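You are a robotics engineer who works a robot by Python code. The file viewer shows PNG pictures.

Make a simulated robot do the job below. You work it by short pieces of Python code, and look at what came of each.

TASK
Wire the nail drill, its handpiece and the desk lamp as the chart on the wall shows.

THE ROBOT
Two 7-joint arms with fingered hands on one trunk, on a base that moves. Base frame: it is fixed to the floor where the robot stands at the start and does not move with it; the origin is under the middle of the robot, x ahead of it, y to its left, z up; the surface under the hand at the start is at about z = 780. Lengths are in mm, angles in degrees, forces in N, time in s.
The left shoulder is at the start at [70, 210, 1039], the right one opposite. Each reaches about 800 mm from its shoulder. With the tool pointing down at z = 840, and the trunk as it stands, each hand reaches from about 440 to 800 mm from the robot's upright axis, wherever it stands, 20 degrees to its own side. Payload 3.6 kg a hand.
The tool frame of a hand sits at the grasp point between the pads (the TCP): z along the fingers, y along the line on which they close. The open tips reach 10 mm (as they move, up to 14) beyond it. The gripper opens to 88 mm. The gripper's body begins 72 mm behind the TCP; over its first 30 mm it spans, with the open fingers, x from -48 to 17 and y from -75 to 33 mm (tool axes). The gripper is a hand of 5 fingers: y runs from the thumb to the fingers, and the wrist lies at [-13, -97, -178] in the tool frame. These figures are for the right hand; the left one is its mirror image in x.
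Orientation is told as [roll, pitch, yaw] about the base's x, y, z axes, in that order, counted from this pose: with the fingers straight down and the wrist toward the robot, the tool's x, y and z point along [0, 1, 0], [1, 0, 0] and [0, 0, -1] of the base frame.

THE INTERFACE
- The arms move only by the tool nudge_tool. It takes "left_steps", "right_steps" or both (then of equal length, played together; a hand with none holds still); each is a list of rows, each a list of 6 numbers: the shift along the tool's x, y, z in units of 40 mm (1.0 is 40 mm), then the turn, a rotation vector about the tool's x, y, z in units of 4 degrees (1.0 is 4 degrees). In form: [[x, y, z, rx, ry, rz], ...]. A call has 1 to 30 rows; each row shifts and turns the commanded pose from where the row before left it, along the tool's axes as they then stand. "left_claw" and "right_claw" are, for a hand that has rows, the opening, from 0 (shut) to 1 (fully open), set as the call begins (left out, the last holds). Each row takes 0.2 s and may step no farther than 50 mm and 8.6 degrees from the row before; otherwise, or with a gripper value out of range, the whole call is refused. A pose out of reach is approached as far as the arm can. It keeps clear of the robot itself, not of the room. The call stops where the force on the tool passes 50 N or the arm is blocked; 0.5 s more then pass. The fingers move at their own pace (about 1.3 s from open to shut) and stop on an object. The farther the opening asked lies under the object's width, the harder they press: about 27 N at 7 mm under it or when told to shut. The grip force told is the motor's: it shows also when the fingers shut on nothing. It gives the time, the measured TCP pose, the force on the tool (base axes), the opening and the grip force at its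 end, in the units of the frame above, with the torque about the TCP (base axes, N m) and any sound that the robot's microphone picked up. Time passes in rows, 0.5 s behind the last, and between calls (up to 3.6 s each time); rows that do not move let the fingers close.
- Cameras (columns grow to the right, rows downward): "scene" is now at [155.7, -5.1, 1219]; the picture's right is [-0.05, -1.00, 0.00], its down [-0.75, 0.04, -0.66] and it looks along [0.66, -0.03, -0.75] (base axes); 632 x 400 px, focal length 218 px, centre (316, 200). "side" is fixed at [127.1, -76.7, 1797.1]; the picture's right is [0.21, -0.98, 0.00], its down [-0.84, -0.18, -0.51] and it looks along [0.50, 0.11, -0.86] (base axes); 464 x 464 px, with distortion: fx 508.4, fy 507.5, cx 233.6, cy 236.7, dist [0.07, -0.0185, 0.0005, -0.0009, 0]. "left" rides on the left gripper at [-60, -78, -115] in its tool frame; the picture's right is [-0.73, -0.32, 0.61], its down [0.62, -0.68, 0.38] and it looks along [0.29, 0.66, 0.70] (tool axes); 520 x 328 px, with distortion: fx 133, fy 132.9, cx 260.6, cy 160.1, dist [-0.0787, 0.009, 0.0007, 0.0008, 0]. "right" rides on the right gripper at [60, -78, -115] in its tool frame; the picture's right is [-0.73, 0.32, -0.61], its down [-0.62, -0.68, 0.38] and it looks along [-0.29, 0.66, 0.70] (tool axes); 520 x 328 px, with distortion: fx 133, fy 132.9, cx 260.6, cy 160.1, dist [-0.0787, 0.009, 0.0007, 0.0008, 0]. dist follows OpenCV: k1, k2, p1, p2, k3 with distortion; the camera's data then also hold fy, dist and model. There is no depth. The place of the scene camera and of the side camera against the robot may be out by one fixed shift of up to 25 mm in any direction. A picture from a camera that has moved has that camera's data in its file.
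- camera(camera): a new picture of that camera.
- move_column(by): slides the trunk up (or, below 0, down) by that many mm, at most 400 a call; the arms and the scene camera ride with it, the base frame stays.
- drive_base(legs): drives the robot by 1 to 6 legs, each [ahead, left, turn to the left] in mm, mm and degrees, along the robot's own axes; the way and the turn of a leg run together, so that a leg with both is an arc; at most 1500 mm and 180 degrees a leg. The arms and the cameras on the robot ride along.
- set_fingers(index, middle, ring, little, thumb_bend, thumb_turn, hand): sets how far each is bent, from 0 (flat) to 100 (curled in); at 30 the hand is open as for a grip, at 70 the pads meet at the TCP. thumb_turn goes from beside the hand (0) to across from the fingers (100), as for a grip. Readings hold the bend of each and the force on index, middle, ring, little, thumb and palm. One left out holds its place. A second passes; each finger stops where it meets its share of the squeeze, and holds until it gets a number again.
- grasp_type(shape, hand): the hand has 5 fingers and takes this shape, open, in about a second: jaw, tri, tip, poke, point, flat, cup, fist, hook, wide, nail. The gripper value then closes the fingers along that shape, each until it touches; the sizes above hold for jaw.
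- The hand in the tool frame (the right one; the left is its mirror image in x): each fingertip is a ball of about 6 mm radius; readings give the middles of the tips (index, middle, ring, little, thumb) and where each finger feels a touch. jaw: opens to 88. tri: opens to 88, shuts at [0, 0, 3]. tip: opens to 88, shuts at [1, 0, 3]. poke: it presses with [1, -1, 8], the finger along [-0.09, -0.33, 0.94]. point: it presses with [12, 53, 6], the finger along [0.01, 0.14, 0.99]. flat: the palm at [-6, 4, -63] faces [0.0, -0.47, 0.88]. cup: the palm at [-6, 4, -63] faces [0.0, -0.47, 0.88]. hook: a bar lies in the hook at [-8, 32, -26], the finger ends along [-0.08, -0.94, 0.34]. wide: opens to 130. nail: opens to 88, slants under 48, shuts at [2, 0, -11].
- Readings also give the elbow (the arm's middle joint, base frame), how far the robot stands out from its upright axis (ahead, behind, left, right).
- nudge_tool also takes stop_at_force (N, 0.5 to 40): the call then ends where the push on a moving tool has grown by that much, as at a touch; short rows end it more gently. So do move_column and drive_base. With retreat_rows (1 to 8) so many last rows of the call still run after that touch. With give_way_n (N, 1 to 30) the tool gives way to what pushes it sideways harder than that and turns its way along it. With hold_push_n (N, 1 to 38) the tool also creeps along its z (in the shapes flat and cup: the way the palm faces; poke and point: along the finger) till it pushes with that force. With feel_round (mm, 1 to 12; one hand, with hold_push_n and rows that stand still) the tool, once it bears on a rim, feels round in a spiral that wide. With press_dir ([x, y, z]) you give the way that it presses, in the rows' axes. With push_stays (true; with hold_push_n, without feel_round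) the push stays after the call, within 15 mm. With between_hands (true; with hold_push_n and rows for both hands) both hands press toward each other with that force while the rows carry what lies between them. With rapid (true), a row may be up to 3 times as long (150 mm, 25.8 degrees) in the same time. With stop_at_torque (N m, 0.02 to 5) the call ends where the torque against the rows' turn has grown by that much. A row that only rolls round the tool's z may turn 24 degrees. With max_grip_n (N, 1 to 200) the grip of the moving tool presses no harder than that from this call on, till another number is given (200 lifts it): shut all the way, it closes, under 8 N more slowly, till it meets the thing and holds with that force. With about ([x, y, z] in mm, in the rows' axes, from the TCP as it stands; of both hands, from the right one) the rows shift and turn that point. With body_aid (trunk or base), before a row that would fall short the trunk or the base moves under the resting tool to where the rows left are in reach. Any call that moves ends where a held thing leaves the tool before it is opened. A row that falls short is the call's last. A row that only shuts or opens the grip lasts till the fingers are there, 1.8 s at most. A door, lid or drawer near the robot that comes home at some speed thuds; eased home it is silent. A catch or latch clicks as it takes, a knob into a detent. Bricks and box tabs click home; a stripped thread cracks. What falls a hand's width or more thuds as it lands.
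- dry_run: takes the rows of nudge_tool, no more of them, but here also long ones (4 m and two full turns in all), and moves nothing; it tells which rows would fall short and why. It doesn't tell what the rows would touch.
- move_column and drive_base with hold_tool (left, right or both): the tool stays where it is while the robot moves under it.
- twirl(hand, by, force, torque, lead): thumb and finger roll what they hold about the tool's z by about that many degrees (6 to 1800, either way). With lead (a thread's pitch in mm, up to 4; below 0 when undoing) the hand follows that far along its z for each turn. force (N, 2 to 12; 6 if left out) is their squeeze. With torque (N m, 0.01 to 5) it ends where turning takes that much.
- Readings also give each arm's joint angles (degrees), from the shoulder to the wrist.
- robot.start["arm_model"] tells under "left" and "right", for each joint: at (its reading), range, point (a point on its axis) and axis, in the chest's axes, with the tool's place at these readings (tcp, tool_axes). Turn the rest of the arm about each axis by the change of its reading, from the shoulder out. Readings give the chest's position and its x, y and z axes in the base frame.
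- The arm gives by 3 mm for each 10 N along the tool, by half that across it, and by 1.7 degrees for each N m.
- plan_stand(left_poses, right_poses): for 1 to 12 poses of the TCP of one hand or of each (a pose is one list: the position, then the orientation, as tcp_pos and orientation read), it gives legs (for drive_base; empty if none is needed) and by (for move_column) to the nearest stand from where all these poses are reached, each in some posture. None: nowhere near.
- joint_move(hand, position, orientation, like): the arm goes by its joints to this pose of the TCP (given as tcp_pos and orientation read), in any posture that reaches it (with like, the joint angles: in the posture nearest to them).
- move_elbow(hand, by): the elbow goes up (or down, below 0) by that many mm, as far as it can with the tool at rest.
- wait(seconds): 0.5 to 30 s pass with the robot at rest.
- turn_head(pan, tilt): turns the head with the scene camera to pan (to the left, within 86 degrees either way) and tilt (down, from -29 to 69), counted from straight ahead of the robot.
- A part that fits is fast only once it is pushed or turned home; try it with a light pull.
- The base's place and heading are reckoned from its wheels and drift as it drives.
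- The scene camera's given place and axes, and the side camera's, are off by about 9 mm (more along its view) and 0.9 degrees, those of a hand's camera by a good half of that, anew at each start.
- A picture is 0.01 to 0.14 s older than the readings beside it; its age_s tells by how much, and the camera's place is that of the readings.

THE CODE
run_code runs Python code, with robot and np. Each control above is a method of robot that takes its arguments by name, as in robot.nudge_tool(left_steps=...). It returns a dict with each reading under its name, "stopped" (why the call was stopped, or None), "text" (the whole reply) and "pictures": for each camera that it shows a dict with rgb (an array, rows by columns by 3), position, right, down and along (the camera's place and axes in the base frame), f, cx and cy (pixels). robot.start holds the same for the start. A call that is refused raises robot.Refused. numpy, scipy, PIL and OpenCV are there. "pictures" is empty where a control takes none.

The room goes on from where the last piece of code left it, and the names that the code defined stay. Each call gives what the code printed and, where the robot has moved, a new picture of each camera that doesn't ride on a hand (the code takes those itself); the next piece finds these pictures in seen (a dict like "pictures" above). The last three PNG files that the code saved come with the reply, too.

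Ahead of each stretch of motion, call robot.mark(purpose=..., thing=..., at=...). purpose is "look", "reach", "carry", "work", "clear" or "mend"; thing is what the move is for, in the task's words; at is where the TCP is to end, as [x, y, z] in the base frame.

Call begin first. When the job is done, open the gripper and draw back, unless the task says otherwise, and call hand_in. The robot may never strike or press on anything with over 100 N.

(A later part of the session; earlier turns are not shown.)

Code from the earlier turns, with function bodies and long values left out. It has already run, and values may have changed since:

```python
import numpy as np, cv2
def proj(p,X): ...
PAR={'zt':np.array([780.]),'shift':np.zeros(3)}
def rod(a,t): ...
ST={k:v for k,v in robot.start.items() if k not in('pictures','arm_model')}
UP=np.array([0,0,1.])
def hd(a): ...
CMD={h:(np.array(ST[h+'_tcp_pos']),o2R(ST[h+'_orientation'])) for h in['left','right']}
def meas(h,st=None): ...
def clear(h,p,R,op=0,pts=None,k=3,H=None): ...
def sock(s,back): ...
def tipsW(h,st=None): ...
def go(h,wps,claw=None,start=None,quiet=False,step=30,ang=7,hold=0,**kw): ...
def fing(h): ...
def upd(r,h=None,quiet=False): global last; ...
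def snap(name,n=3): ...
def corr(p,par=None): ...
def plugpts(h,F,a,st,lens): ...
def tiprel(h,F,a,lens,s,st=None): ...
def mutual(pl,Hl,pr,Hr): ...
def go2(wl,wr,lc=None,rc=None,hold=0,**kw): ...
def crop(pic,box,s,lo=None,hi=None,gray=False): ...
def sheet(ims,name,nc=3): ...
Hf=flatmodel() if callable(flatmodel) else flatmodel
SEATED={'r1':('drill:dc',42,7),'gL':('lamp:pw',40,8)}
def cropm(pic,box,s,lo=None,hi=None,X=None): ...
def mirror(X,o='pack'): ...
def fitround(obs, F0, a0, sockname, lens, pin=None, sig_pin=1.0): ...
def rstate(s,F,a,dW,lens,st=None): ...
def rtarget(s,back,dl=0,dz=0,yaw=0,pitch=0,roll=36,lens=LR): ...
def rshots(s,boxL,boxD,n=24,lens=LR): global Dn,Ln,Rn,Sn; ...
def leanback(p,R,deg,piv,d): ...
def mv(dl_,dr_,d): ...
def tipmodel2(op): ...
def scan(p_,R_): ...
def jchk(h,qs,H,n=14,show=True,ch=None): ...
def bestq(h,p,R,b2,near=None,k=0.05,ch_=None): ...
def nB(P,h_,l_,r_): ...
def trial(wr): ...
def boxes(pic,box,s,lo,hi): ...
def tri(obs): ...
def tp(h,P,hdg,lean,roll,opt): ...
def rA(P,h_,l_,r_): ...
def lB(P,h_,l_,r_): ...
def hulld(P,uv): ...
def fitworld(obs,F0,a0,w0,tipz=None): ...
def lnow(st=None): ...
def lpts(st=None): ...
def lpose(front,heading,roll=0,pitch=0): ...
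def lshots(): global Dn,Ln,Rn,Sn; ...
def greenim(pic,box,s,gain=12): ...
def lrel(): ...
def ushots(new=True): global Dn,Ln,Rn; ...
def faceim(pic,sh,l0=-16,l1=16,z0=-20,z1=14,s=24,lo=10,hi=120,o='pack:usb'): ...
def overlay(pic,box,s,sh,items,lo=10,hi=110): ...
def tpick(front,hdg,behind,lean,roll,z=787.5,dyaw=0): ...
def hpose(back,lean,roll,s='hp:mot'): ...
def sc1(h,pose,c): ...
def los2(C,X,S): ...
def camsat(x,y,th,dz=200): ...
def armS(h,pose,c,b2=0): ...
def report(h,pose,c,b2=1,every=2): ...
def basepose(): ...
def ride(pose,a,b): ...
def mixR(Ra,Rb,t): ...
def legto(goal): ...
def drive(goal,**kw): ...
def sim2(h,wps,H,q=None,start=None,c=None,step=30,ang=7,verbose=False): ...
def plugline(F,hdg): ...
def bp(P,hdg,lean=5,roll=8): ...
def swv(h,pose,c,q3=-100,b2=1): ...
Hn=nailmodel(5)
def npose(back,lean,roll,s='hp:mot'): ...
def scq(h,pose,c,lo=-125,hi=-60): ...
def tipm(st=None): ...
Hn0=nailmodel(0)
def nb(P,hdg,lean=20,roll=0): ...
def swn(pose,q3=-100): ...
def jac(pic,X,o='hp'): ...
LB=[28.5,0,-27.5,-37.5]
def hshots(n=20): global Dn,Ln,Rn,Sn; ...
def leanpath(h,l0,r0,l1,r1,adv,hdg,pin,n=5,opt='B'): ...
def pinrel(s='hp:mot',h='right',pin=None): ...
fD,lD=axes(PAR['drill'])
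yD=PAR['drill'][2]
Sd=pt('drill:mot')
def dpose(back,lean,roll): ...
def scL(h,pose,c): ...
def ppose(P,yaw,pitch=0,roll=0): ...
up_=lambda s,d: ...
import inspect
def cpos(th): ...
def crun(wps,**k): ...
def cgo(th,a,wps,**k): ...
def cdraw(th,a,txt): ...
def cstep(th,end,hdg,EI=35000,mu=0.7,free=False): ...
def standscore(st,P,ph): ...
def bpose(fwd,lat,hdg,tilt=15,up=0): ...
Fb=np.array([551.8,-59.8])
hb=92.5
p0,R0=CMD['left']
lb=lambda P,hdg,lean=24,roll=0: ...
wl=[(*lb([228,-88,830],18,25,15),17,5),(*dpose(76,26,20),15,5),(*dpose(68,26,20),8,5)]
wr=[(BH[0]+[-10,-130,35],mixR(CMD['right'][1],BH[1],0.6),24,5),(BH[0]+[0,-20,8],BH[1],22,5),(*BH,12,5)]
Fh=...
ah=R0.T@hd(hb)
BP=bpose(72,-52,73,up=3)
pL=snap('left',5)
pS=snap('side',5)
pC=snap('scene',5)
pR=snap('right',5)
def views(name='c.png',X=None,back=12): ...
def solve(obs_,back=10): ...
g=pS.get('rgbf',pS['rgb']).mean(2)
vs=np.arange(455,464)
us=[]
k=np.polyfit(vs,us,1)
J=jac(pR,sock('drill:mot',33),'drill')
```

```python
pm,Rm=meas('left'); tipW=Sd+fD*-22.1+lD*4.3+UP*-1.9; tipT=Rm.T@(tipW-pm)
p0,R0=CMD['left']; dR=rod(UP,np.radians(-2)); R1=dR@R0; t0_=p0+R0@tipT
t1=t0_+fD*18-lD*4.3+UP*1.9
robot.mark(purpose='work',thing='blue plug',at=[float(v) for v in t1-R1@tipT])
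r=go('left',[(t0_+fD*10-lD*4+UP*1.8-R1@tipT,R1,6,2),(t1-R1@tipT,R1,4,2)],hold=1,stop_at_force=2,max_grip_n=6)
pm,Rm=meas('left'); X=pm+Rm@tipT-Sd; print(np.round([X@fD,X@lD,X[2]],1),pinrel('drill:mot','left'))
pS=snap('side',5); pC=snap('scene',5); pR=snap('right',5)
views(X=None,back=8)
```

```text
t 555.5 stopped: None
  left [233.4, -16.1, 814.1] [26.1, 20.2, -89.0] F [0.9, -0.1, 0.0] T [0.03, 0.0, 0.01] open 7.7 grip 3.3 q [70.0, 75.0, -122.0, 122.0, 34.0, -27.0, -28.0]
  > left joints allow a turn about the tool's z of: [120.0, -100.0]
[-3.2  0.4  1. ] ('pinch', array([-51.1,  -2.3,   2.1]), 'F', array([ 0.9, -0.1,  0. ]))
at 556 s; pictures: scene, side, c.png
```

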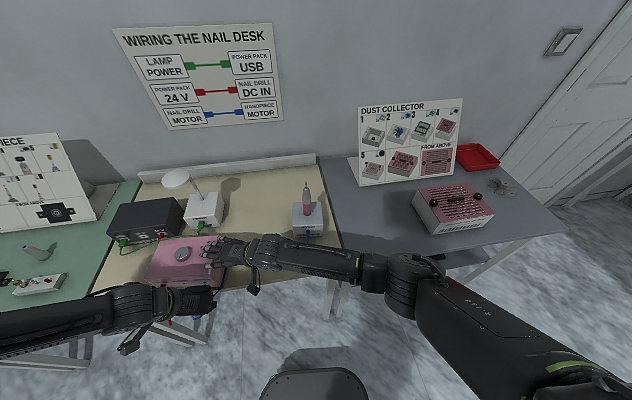

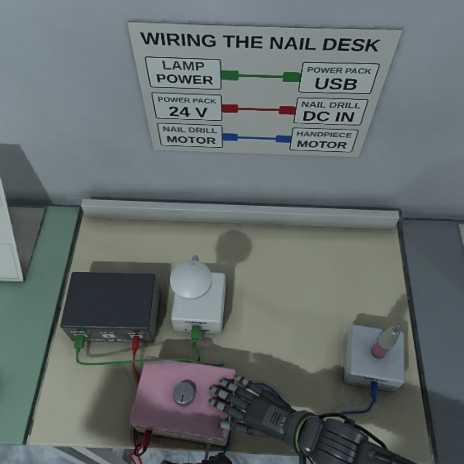

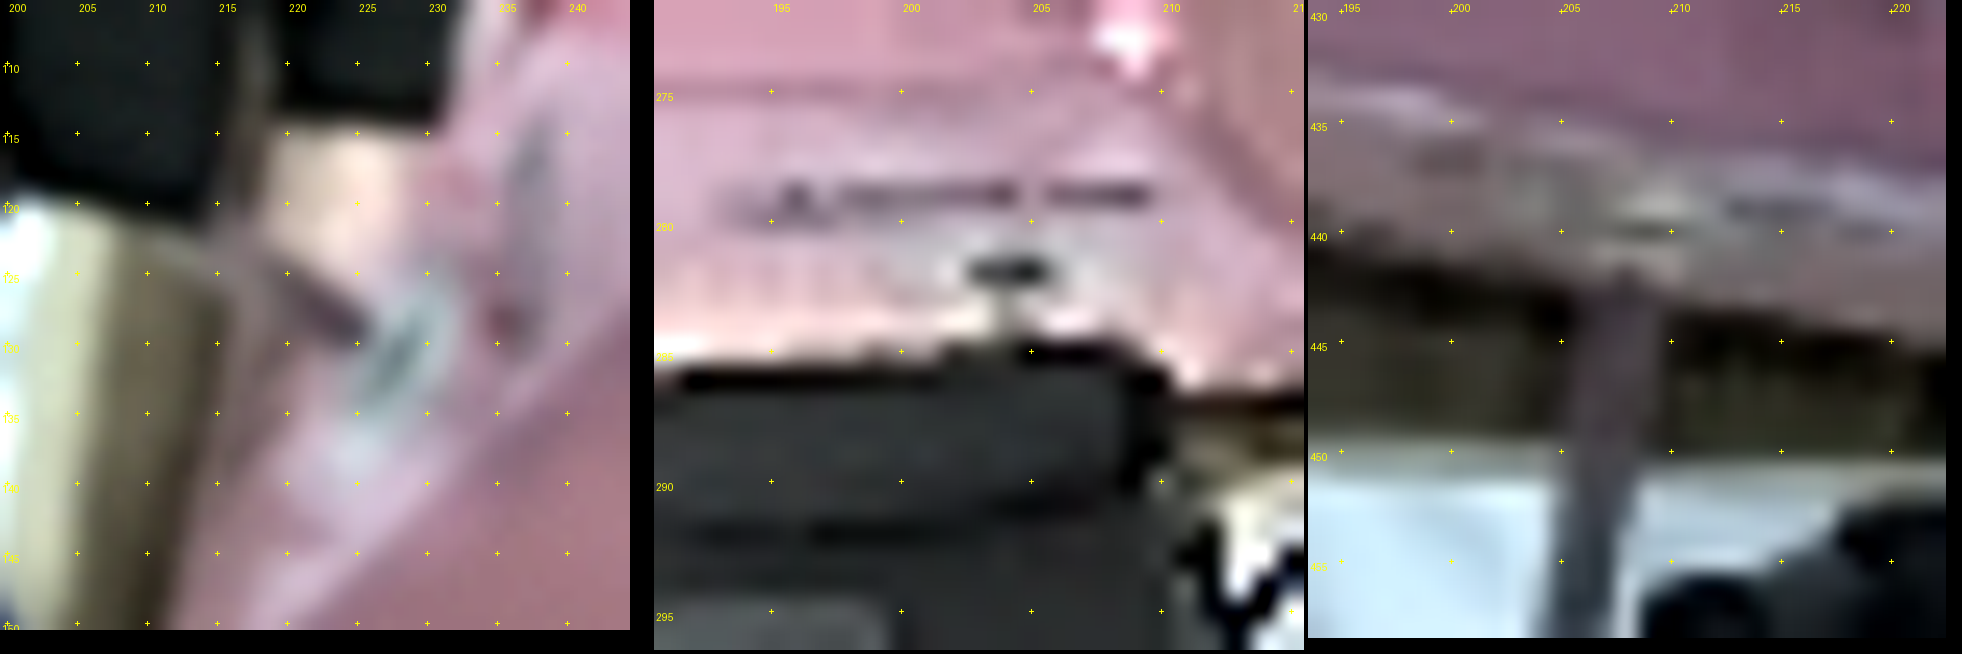

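```python
p0,R0=CMD['left']; pa=p0-lD*0.7-UP*0.4
r=go('left',[(pa+fD*2,R0,2.5,2),(pa+fD*13,R0,2.5,2)],hold=1,stop_at_force=1.8,max_grip_n=6); fing('left')
pm,Rm=meas('left'); X=pm+Rm@tipT-Sd; print(np.round([X@fD,X@lD,X[2]],1),pinrel('drill:mot','left'))
pS=snap('side',5); pC=snap('scene',5); pR=snap('right',5)
views(X=None,back=8); print(clear('left',pm,Rm,0,None,2,Hn0))
```

```text
t 557.6 stopped: None
  left [246.3, -16.3, 813.0] [26.1, 20.2, -89.0] F [-0.7, 0.1, -0.1] T [0.01, 0.0, 0.05] open 7.8 grip 3.5 q [72.0, 73.0, -122.0, 120.0, 37.0, -26.0, -29.0]
  > left joints allow a turn about the tool's z of: [120.0, -180.0]
  tips [[-2.6, 9.9, -10.2], [-2.5, -13.0, -11.7]] ff [2.7, 0.0, 0.0, 0.0, 2.6, 0.0] touch [[-2.7, 5.0, -10.2], None, None, None, [-3.1, -7.9, -10.2]]
[ 9.6 -0.4 -0.1] ('pinch', array([-38.3,  -3.1,   1. ]), 'F', array([-0.7,  0.1, -0.1]))
[(12, 'drill', 'little'), (75, 'r1', 'thumb')]
at 558 s; pictures: scene, side, c.png
```

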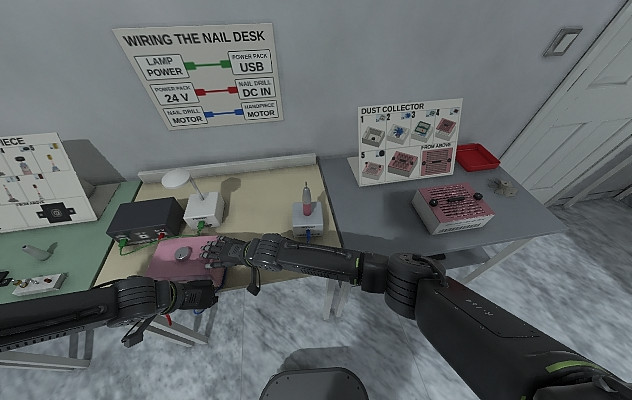

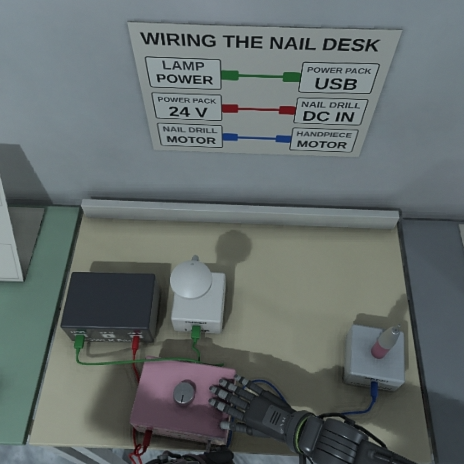

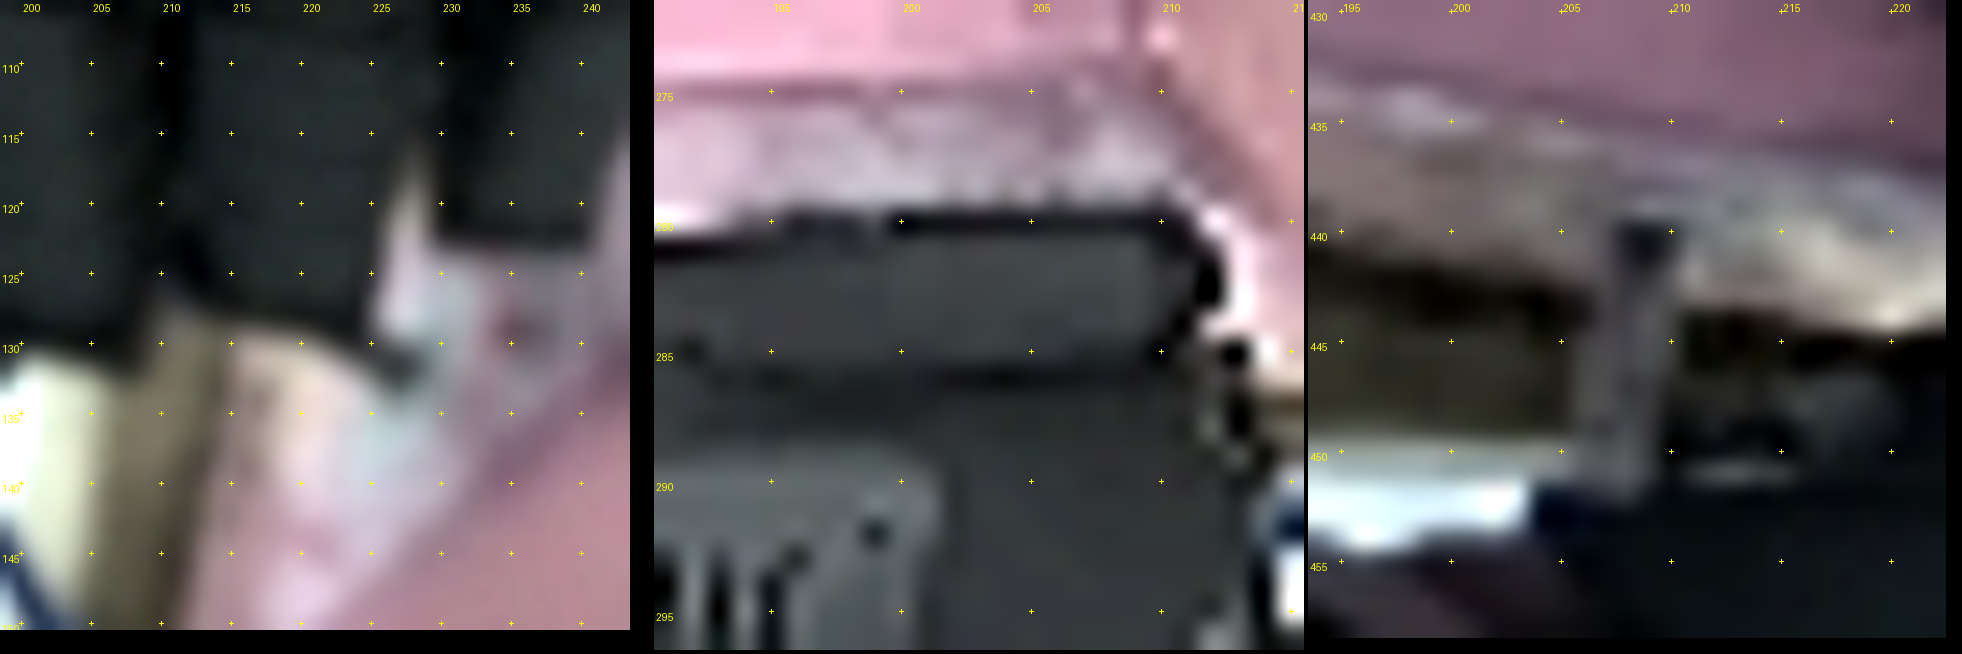

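```python
pinL=np.array([-2.9,-1.5,-10.2]); hdgL=yD-2
for l1,r1 in((45,22),(48,24)):
    lp=leanpath('left',26,20,l1,r1,4,hdgL,pinL,n=6); e=(lp[-1][0]+fD*17,lp[-1][1])
    print(l1,clear('left',*e,0,None,3,Hn0),mutual(e,Hn0,meas('right'),Hf)); q=sim2('left',lp+[e],Hn0)
lp=leanpath('left',26,20,47,24,4,hdgL,pinL,n=6)
r=go('left',lp,hold=1,stop_at_force=4,max_grip_n=8); fing('left'); print(pinrel('drill:mot','left'))
pS=snap('side',5); pC=snap('scene',5); pR=snap('right',5)
views(X=None,back=12)
```

```text
45 [(4, 'drill', 'little'), (61, 'knob', 'thumb'), (75, 'r1', 'thumb')] (21, 'little', 'thumb')
n 7 min clear ((4, 'drill', 'little'), [271, -15, 816]) min margin (23, [51, 77, -107, 121, -10, -22, -6]) end [53, 75, -108, 118, -5, -21, -9]
48 [(6, 'drill', 'little'), (61, 'knob', 'thumb'), (75, 'r1', 'thumb')] (23, 'little', 'thumb')
n 7 min clear ((6, 'drill', 'little'), [271, -15, 817]) min margin (23, [49, 77, -106, 121, -16, -25, -4]) end [51, 75, -107, 119, -12, -23, -6]
t 559.6 stopped: None
  left [253.2, -14.5, 817.2] [47.3, 24.0, -89.0] F [-2.5, -0.5, -0.3] T [0.01, -0.01, 0.04] open 8.2 grip 5.1 q [49.0, 77.0, -107.0, 122.0, -15.0, -25.0, -4.0]
  > left joints allow a turn about the tool's z of: [100.0, -240.0]
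  tips [[-2.7, 8.6, -10.4], [-4.7, -12.1, -10.6]] ff [4.7, 0.0, 0.0, 0.0, 4.7, 0.0] touch [[-1.7, 4.2, -8.9], None, None, None, [-2.3, -7.9, -8.7]]
('pinch', array([-34.4,  -0.2,   1.2]), 'F', array([-2.5, -0.4, -0.3]))
at 560 s; pictures: scene, side, c.png
```

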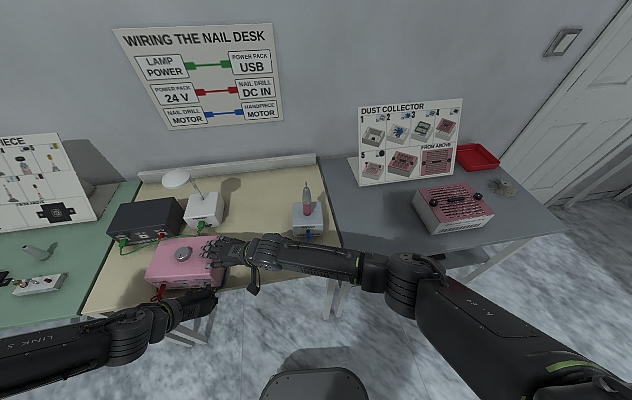

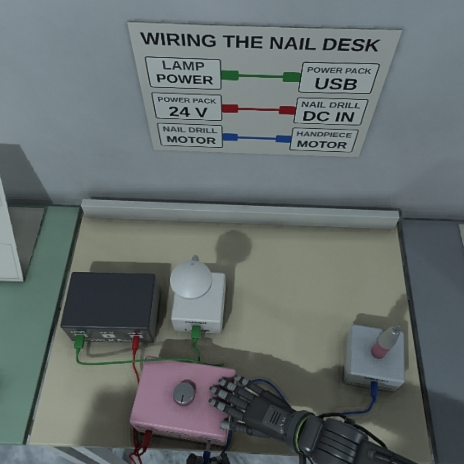

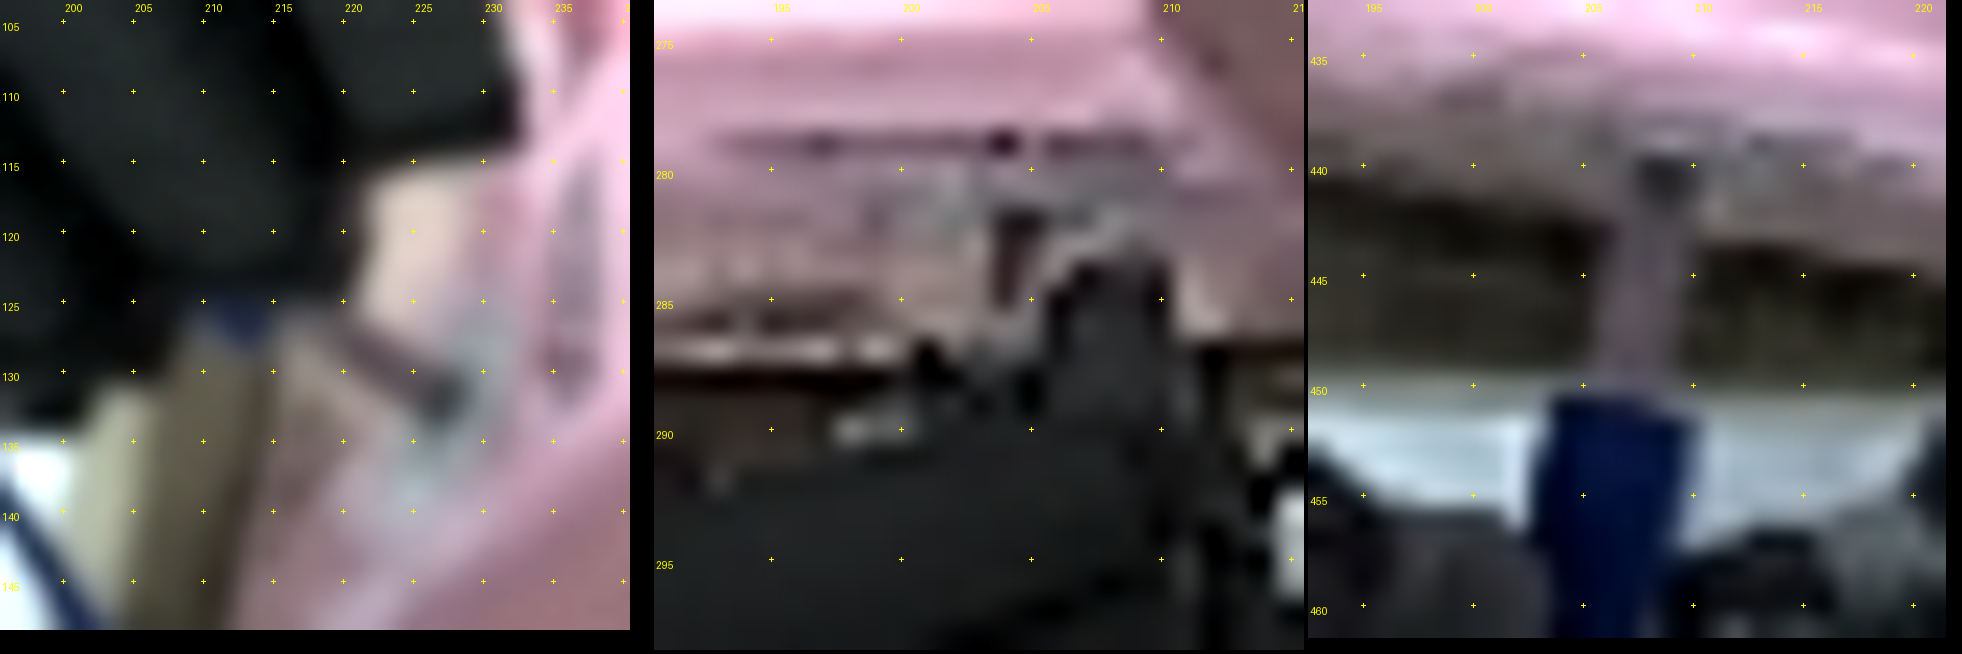

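```python
p0,R0=CMD['left']
r=go('left',[(p0+fD*0.3,R0),(p0+fD*0.6,R0),(p0+fD*10,R0,2.5,2)],hold=2,stop_at_force=12,max_grip_n=22); fing('left'); print(pinrel('drill:mot','left'), ST['right_contact_force'])
pS=snap('side',5); pC=snap('scene',5); pR=snap('right',5)
views(X=None,back=12)
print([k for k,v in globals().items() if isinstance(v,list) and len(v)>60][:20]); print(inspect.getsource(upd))
```

```text
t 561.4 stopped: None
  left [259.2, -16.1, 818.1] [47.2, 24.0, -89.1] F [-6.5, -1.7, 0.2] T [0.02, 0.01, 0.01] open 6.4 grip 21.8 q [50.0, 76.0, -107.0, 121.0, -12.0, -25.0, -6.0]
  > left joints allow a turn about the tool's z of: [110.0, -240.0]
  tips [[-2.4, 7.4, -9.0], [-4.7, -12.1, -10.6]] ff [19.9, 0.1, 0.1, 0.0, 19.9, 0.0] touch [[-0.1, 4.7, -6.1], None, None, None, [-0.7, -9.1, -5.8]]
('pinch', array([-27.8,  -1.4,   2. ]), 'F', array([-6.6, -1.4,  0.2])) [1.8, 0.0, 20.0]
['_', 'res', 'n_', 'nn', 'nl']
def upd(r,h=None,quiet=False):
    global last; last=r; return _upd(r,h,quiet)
at 561 s; pictures: scene, side, c.png
```

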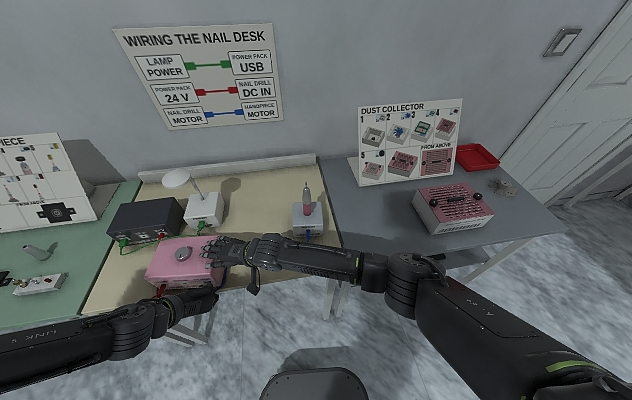

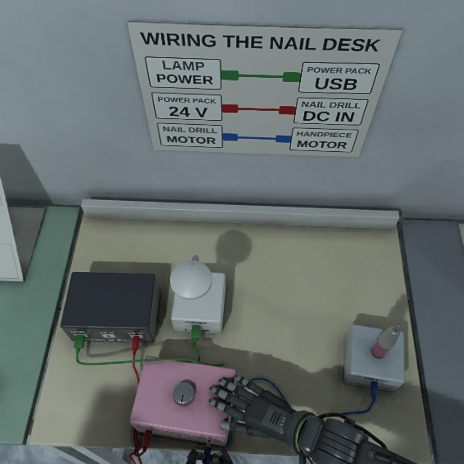

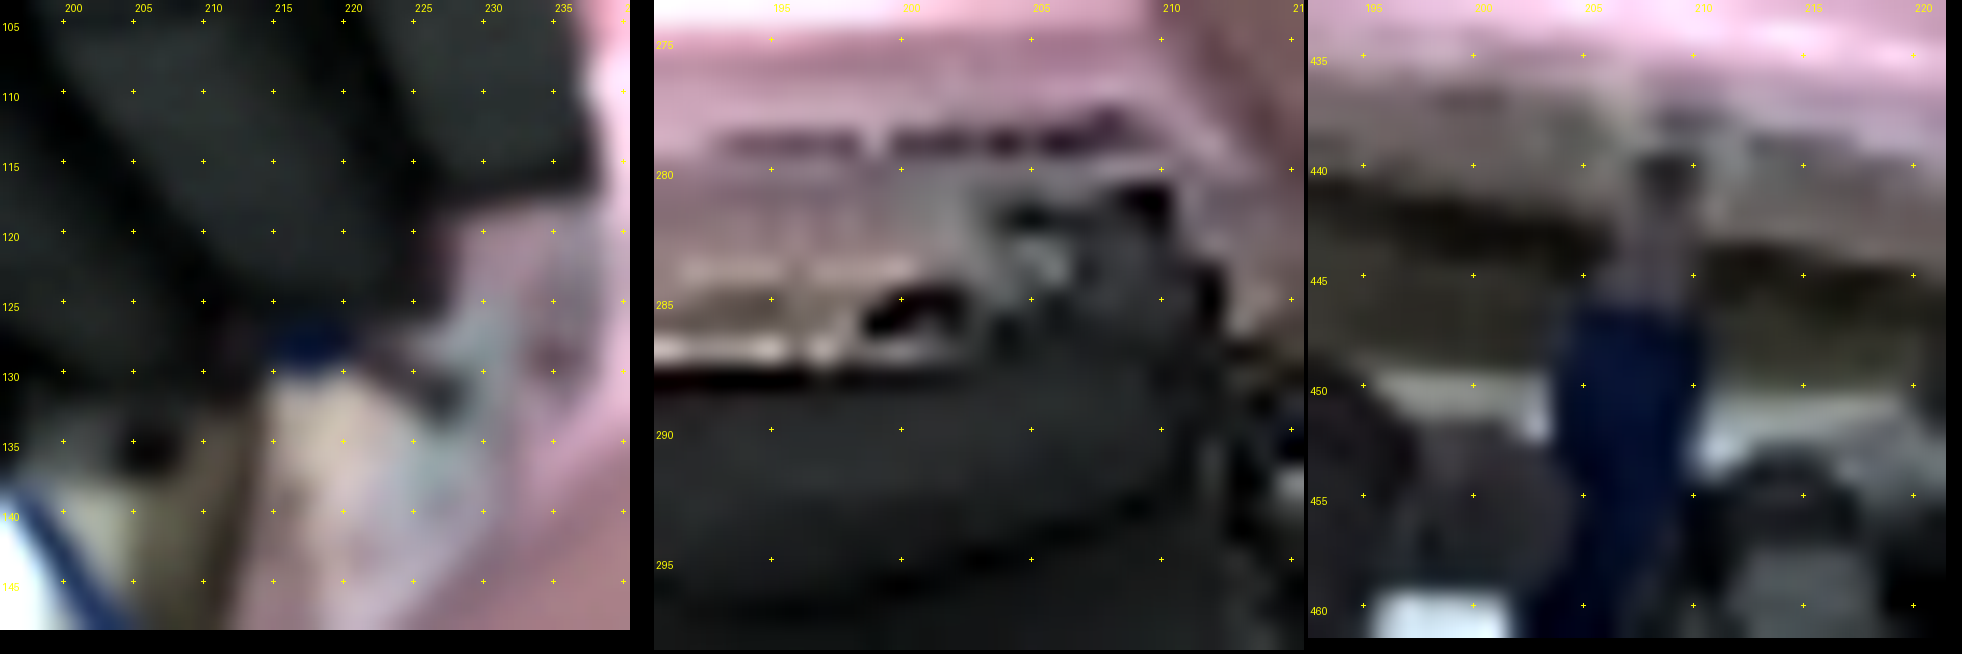

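```python
STG=[]
def rec():
    global pS,pC,pR,pL
    pS=snap('side',8); pR=snap('right',5); pL=snap('left',3); STG.append((pinrel('drill:mot','left'),pS,pR,pL)); print(STG[-1][0],'R',ST['right_contact_force'])
rec()
p0,R0=CMD['left']
r=go('left',[(p0+fD*12+lD*0.5,R0,2.5,2)],hold=2,stop_at_force=8,max_grip_n=22); fing('left'); rec()
print([l for l in last['text'].split('\n') if 'sound' in l or 'snap' in l or 'click' in l])
def stg(name='c.png'):
    sheet([crop(s[1],(196,432,222,463),14,20,200) for s in STG]+[crop(s[2],(206,116,238,146),12,20,220) for s in STG],name,len(STG))
stg()
```

```text
('pinch', array([-27.8,  -1.4,   2. ]), 'F', array([-6.6, -1.4,  0.2])) R [1.8, 0.0, 20.0]
t 563.0 stopped: None
  left [270.5, -15.2, 817.4] [47.3, 23.9, -89.0] F [-10.6, -2.0, 1.8] T [0.0, -0.01, 0.04] open 7.2 grip 21.9 q [52.0, 75.0, -107.0, 120.0, -9.0, -24.0, -8.0]
  > left joints allow a turn about the tool's z of: [110.0, -210.0]
  tips [[-3.0, 7.9, -11.5], [-3.0, -12.8, -11.3]] ff [22.0, 0.1, 0.0, 0.1, 21.8, 0.0] touch [[-1.7, 4.1, -6.3], None, None, None, [-2.1, -9.7, -5.9]]
('pinch', array([-17.3,  -1.6,   2.7]), 'F', array([-10.7,  -1.5,   1.8])) R [2.5, 1.5, 20.7]
[]
at 563 s; pictures: scene, side, c.png
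```

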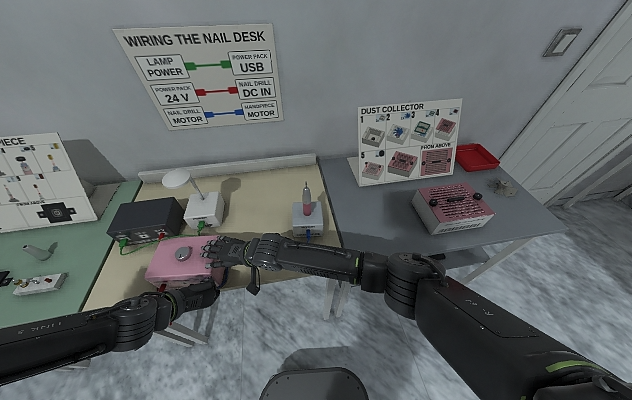

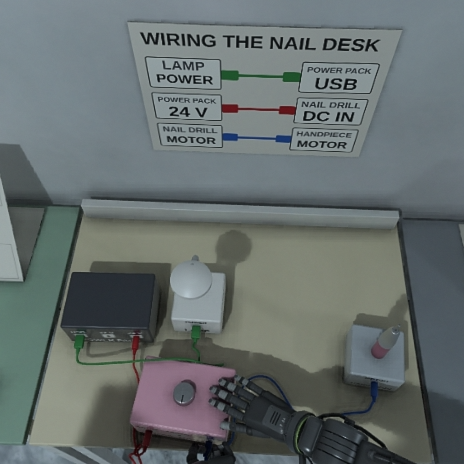

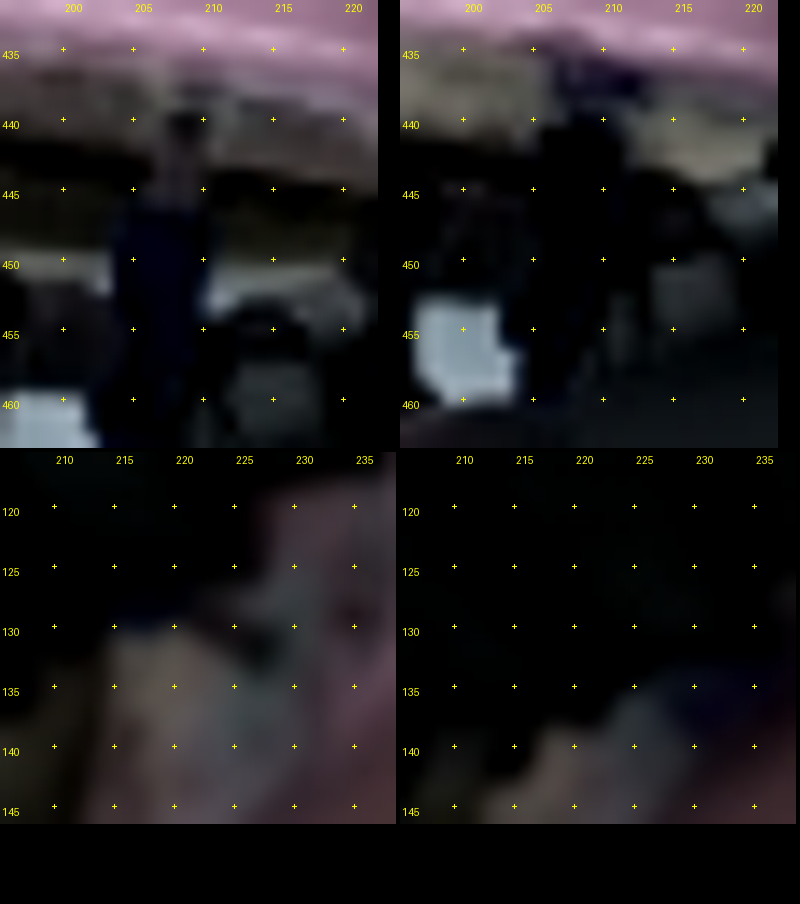

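```python
p0,R0=CMD['left']; PUSH10=(p0.copy(),R0.copy())
r=go('left',[(p0-fD*10.5,R0,2.5,2)],hold=3,max_grip_n=22); fing('left'); rec()
sheet([crop(s[1],(196,432,222,463),14,0,110) for s in STG]+[crop(s[2],(206,116,238,146),12,0,110) for s in STG],'c.png',len(STG))
```

```text
t 565.1 stopped: None
  left [268.4, -15.2, 817.5] [47.4, 23.9, -88.8] F [6.7, 0.1, 2.0] T [-0.01, -0.02, 0.06] open 4.2 grip 21.8 q [51.0, 76.0, -107.0, 120.0, -11.0, -24.0, -7.0]
  > left joints allow a turn about the tool's z of: [110.0, -220.0]
  tips [[-3.1, 8.3, -8.6], [-1.6, -11.2, -10.9]] ff [17.8, 0.0, 0.0, 0.0, 17.3, 0.0] touch [[-0.4, 5.2, -5.9], None, None, None, [1.4, -7.8, -5.9]]
('pinch', array([-17.8,  -2.2,   1.8]), 'F', array([ 6.7, -0.2,  2. ])) R [0.5, 1.4, 20.3]
at 565 s; pictures: scene, side, c.png
```

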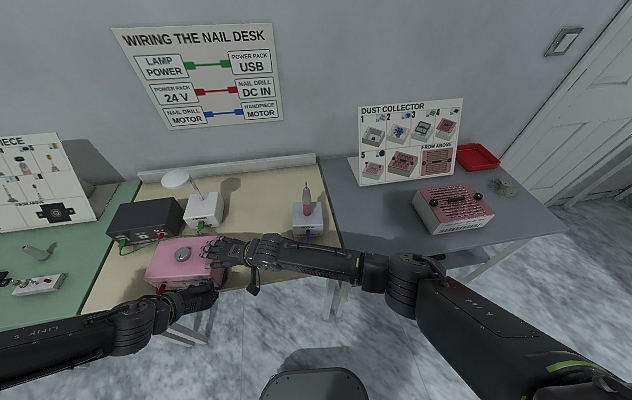

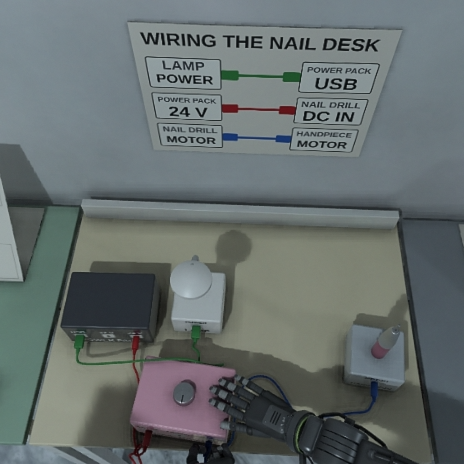

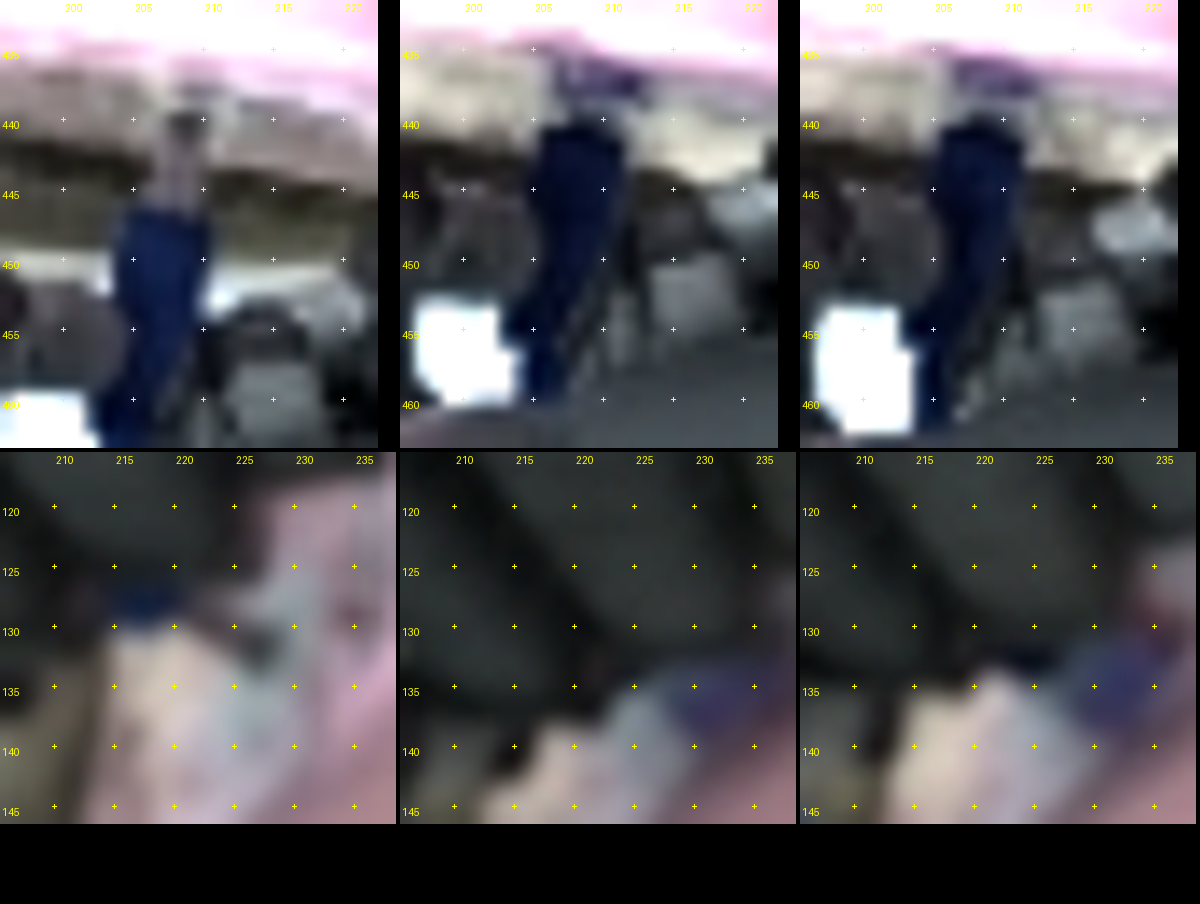

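```python
p0,R0=PUSH10
r=go('left',[(p0,R0,3.5,2),(p0+fD*7,R0,1.5,2)],hold=2,stop_at_force=28,max_grip_n=24); fing('left'); rec()
print(last['text'][:1200])
sheet([crop(s[1],(196,432,222,463),14,0,110) for s in STG]+[crop(s[2],(206,116,238,146),12,0,110) for s in STG],'c.png',len(STG))
```

```text
t 567.3 stopped: None
  left [273.4, -15.7, 818.1] [47.1, 23.9, -88.9] F [-16.4, -1.1, 2.2] T [0.02, -0.07, 0.04] open 6.5 grip 24.0 q [52.0, 75.0, -107.0, 119.0, -8.0, -24.0, -8.0]
  > left joints allow a turn about the tool's z of: [110.0, -200.0]
  > heard: snap
  tips [[-3.3, 8.0, -11.1], [-4.4, -13.3, -11.9]] ff [25.7, 0.0, 0.0, 0.0, 26.5, 0.0] touch [[-2.1, 4.7, -6.1], None, None, None, [-0.7, -8.4, -5.7]]
('pinch', array([-15. ,  -1.8,   3. ]), 'F', array([-16.4,  -0.3,   2.2])) R [3.8, 1.9, 19.7]
time: 567.3
left_tcp_pos: [273.4, -15.7, 818.1]
left_orientation: [47.1, 23.9, -88.9]
left_contact_force: [-16.4, -1.1, 2.2]
left_mean force: [-16.4, -1.87, 2.55]
left_ft_torque: [0.02, -0.07, 0.04]
left_opening: 6.5
left_gripper_force: 24.0
left_shape: nail
left_bend: [74.0, 100.0, 100.0, 100.0, 50.0, 100.0]
left_finger forces: [25.7, 0.0, 0.0, 0.0, 26.5, 0.0]
left_fingertips: [[-3.3, 8.0, -11.1], [7.1, -1.7, -48.6], [21.6, -4.4, -55.9], [31.2, -3.3, -58.6], [-4.4, -13.3, -11.9]]
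left_touch: [[-2.1, 4.7, -6.1], -, -, -, [-0.7, -8.4, -5.7]]
left_joint angles: [52.5, 74.8, -107.2, 119.1, -8.2, -23.9, -8.5]
left_elbow: [23.7, 190.2, 1173.5]
right_tcp_pos: [324.9, -81.5, 832.4]
right_orientation: [-4.4, -15.9, 74.5]
right_contact_force: [3.8, 1.9, 19.7]
right_mean force: [3.13, 1.88, 18.81]
right_still pressing with: 20
right_ft_torque: [1.3, -0.32, -0.21]
right_opening: 80.7
right_gripper_force: 0.0
right_shape: flat
right_bend: [0.0, 0.0, 0.0, 0.0, 32.0, 0.0]
right_finger forces: [6.8, 11.9, 0.1, 0.0, 0.0, 0.0]
right_fingertips: [[10.1, 80.6, -19.6], [-8.5, 89.0, -15.8], [-28.5, 82.3, -21.2], [-46.2, 63.4, -29.2], [34.8, 48.6, -39.5]]
right_touch: [[9.6, 79.8, -16.7], [-9.3, 88.3, -
at 567 s; pictures: scene, side, c.png
```

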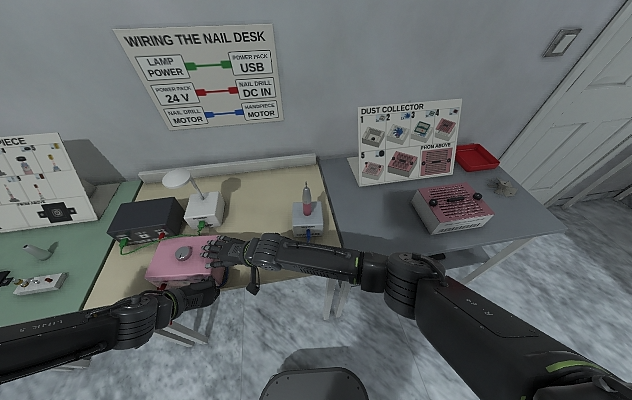

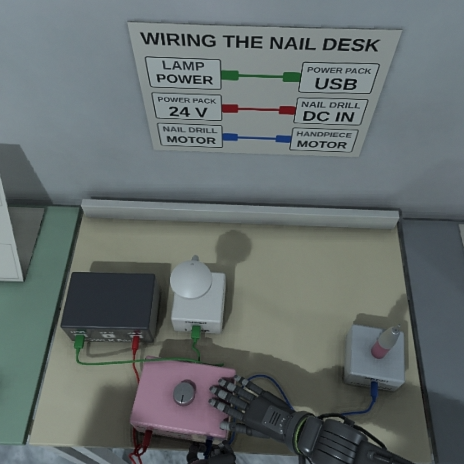

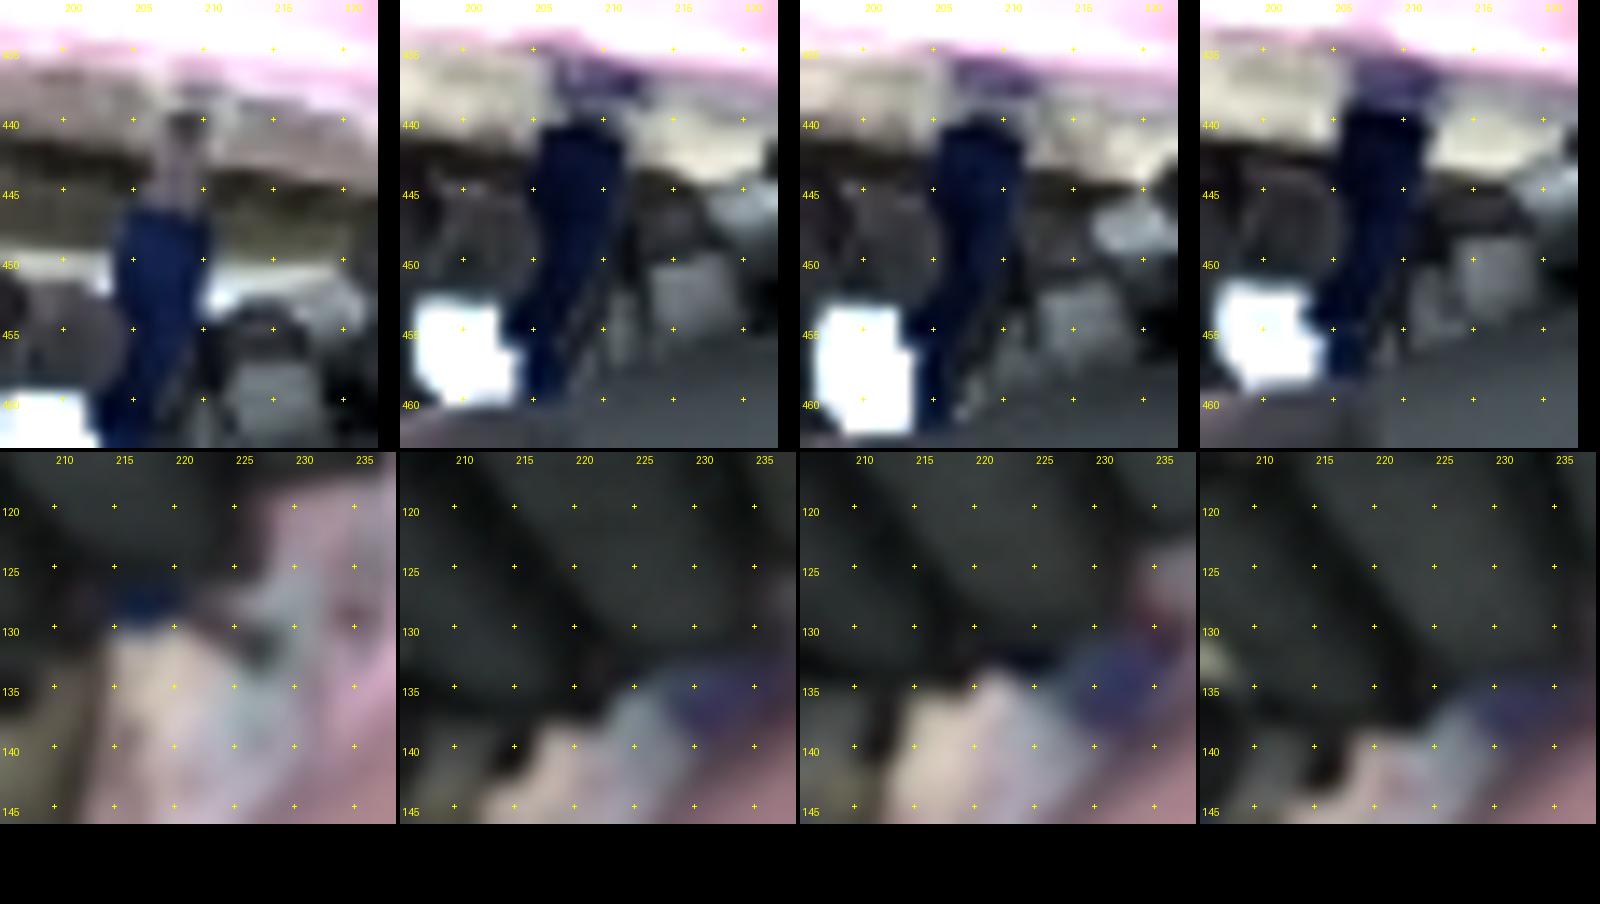

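```python
p0,R0=CMD['left']
r=go('left',[(p0-fD*13,R0,3,2)],hold=2,max_grip_n=24); print(pinrel('drill:mot','left'))
p1=CMD['left'][0]+fD*3; zt=R0[:,2]
ret=[(p1,R0),(p1+fD*0.1,R0),(p1+fD*0.2,R0),(p1+fD*0.3,R0),(p1-zt*14,R0,6,5),(p1-zt*45,R0,14,5)]
q=sim2('left',ret,Hn)
robot.mark(purpose='clear',thing='blue plug',at=[float(v) for v in ret[-1][0]])
r=go('left',ret,claw=0.28,stop_at_force=12)
SEATED['b1']=('drill:mot',37.5,6)
pS=snap('side',8); pR=snap('right',5); pL=snap('left',5); pC=snap('scene',5)
sheet([crop(pS,(190,425,235,463),14),crop(pR,(175,95,245,150),10),crop(pL,(200,150,320,260),5)],'c.png',3)
crop(pS,(60,315,225,375),11).save('g.png')
print(SEATED,{k:np.round(v,1) for k,v in PAR.items() if k.startswith('pack') or k.startswith('lamp')})
```

```text
t 569.1 stopped: None
  left [272.4, -15.8, 817.9] [47.4, 24.0, -88.9] F [4.8, -0.2, 3.1] T [-0.04, 0.02, 0.04] open 4.4 grip 23.5 q [51.0, 75.0, -106.0, 120.0, -10.0, -24.0, -8.0]
  > left joints allow a turn about the tool's z of: [110.0, -210.0]
('pinch', array([-14.3,  -2.2,   3.3]), 'F', array([ 4.8, -0.4,  3.1]))
n 10 min clear ((3, 'drill', 'little'), [273, -14, 817]) min margin (15, [51, 80, -108, 129, -10, -29, -10]) end [51, 80, -108, 129, -10, -29, -10]
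t 572.3 stopped: None
  left [240.6, -28.2, 845.4] [47.3, 24.0, -89.0] F [-0.1, -0.6, 0.2] T [0.02, 0.01, 0.02] open 25.4 grip 0.0 q [51.0, 80.0, -107.0, 129.0, -10.0, -29.0, -10.0]
  > left joints allow a turn about the tool's z of: [100.0, -220.0]
{'r1': ('drill:dc', 42, 7), 'gL': ('lamp:pw', 40, 8), 'r2': ('pack:24', 42, 7), 'gR': ('pack:usb', 40, 8), 'b2': ('hp:mot', 38, 7), 'b1': ('drill:mot', 37.5, 6)} {'pack': array([427.4, 227.2,  10.4, 165.7, 115.4,  82.3]), 'lamp': array([482. ,  62.1,   8. ,  97.8, 107.4,  66.2]), 'pack:usb': array([55.6, 40.1]), 'pack:12': array([ 0.6, 40. ]), 'pack:24': array([-54.5,  40.1]), 'lamp:pw': array([ 0.3, 40.8])}
at 572 s; pictures: scene, side, g.png
```

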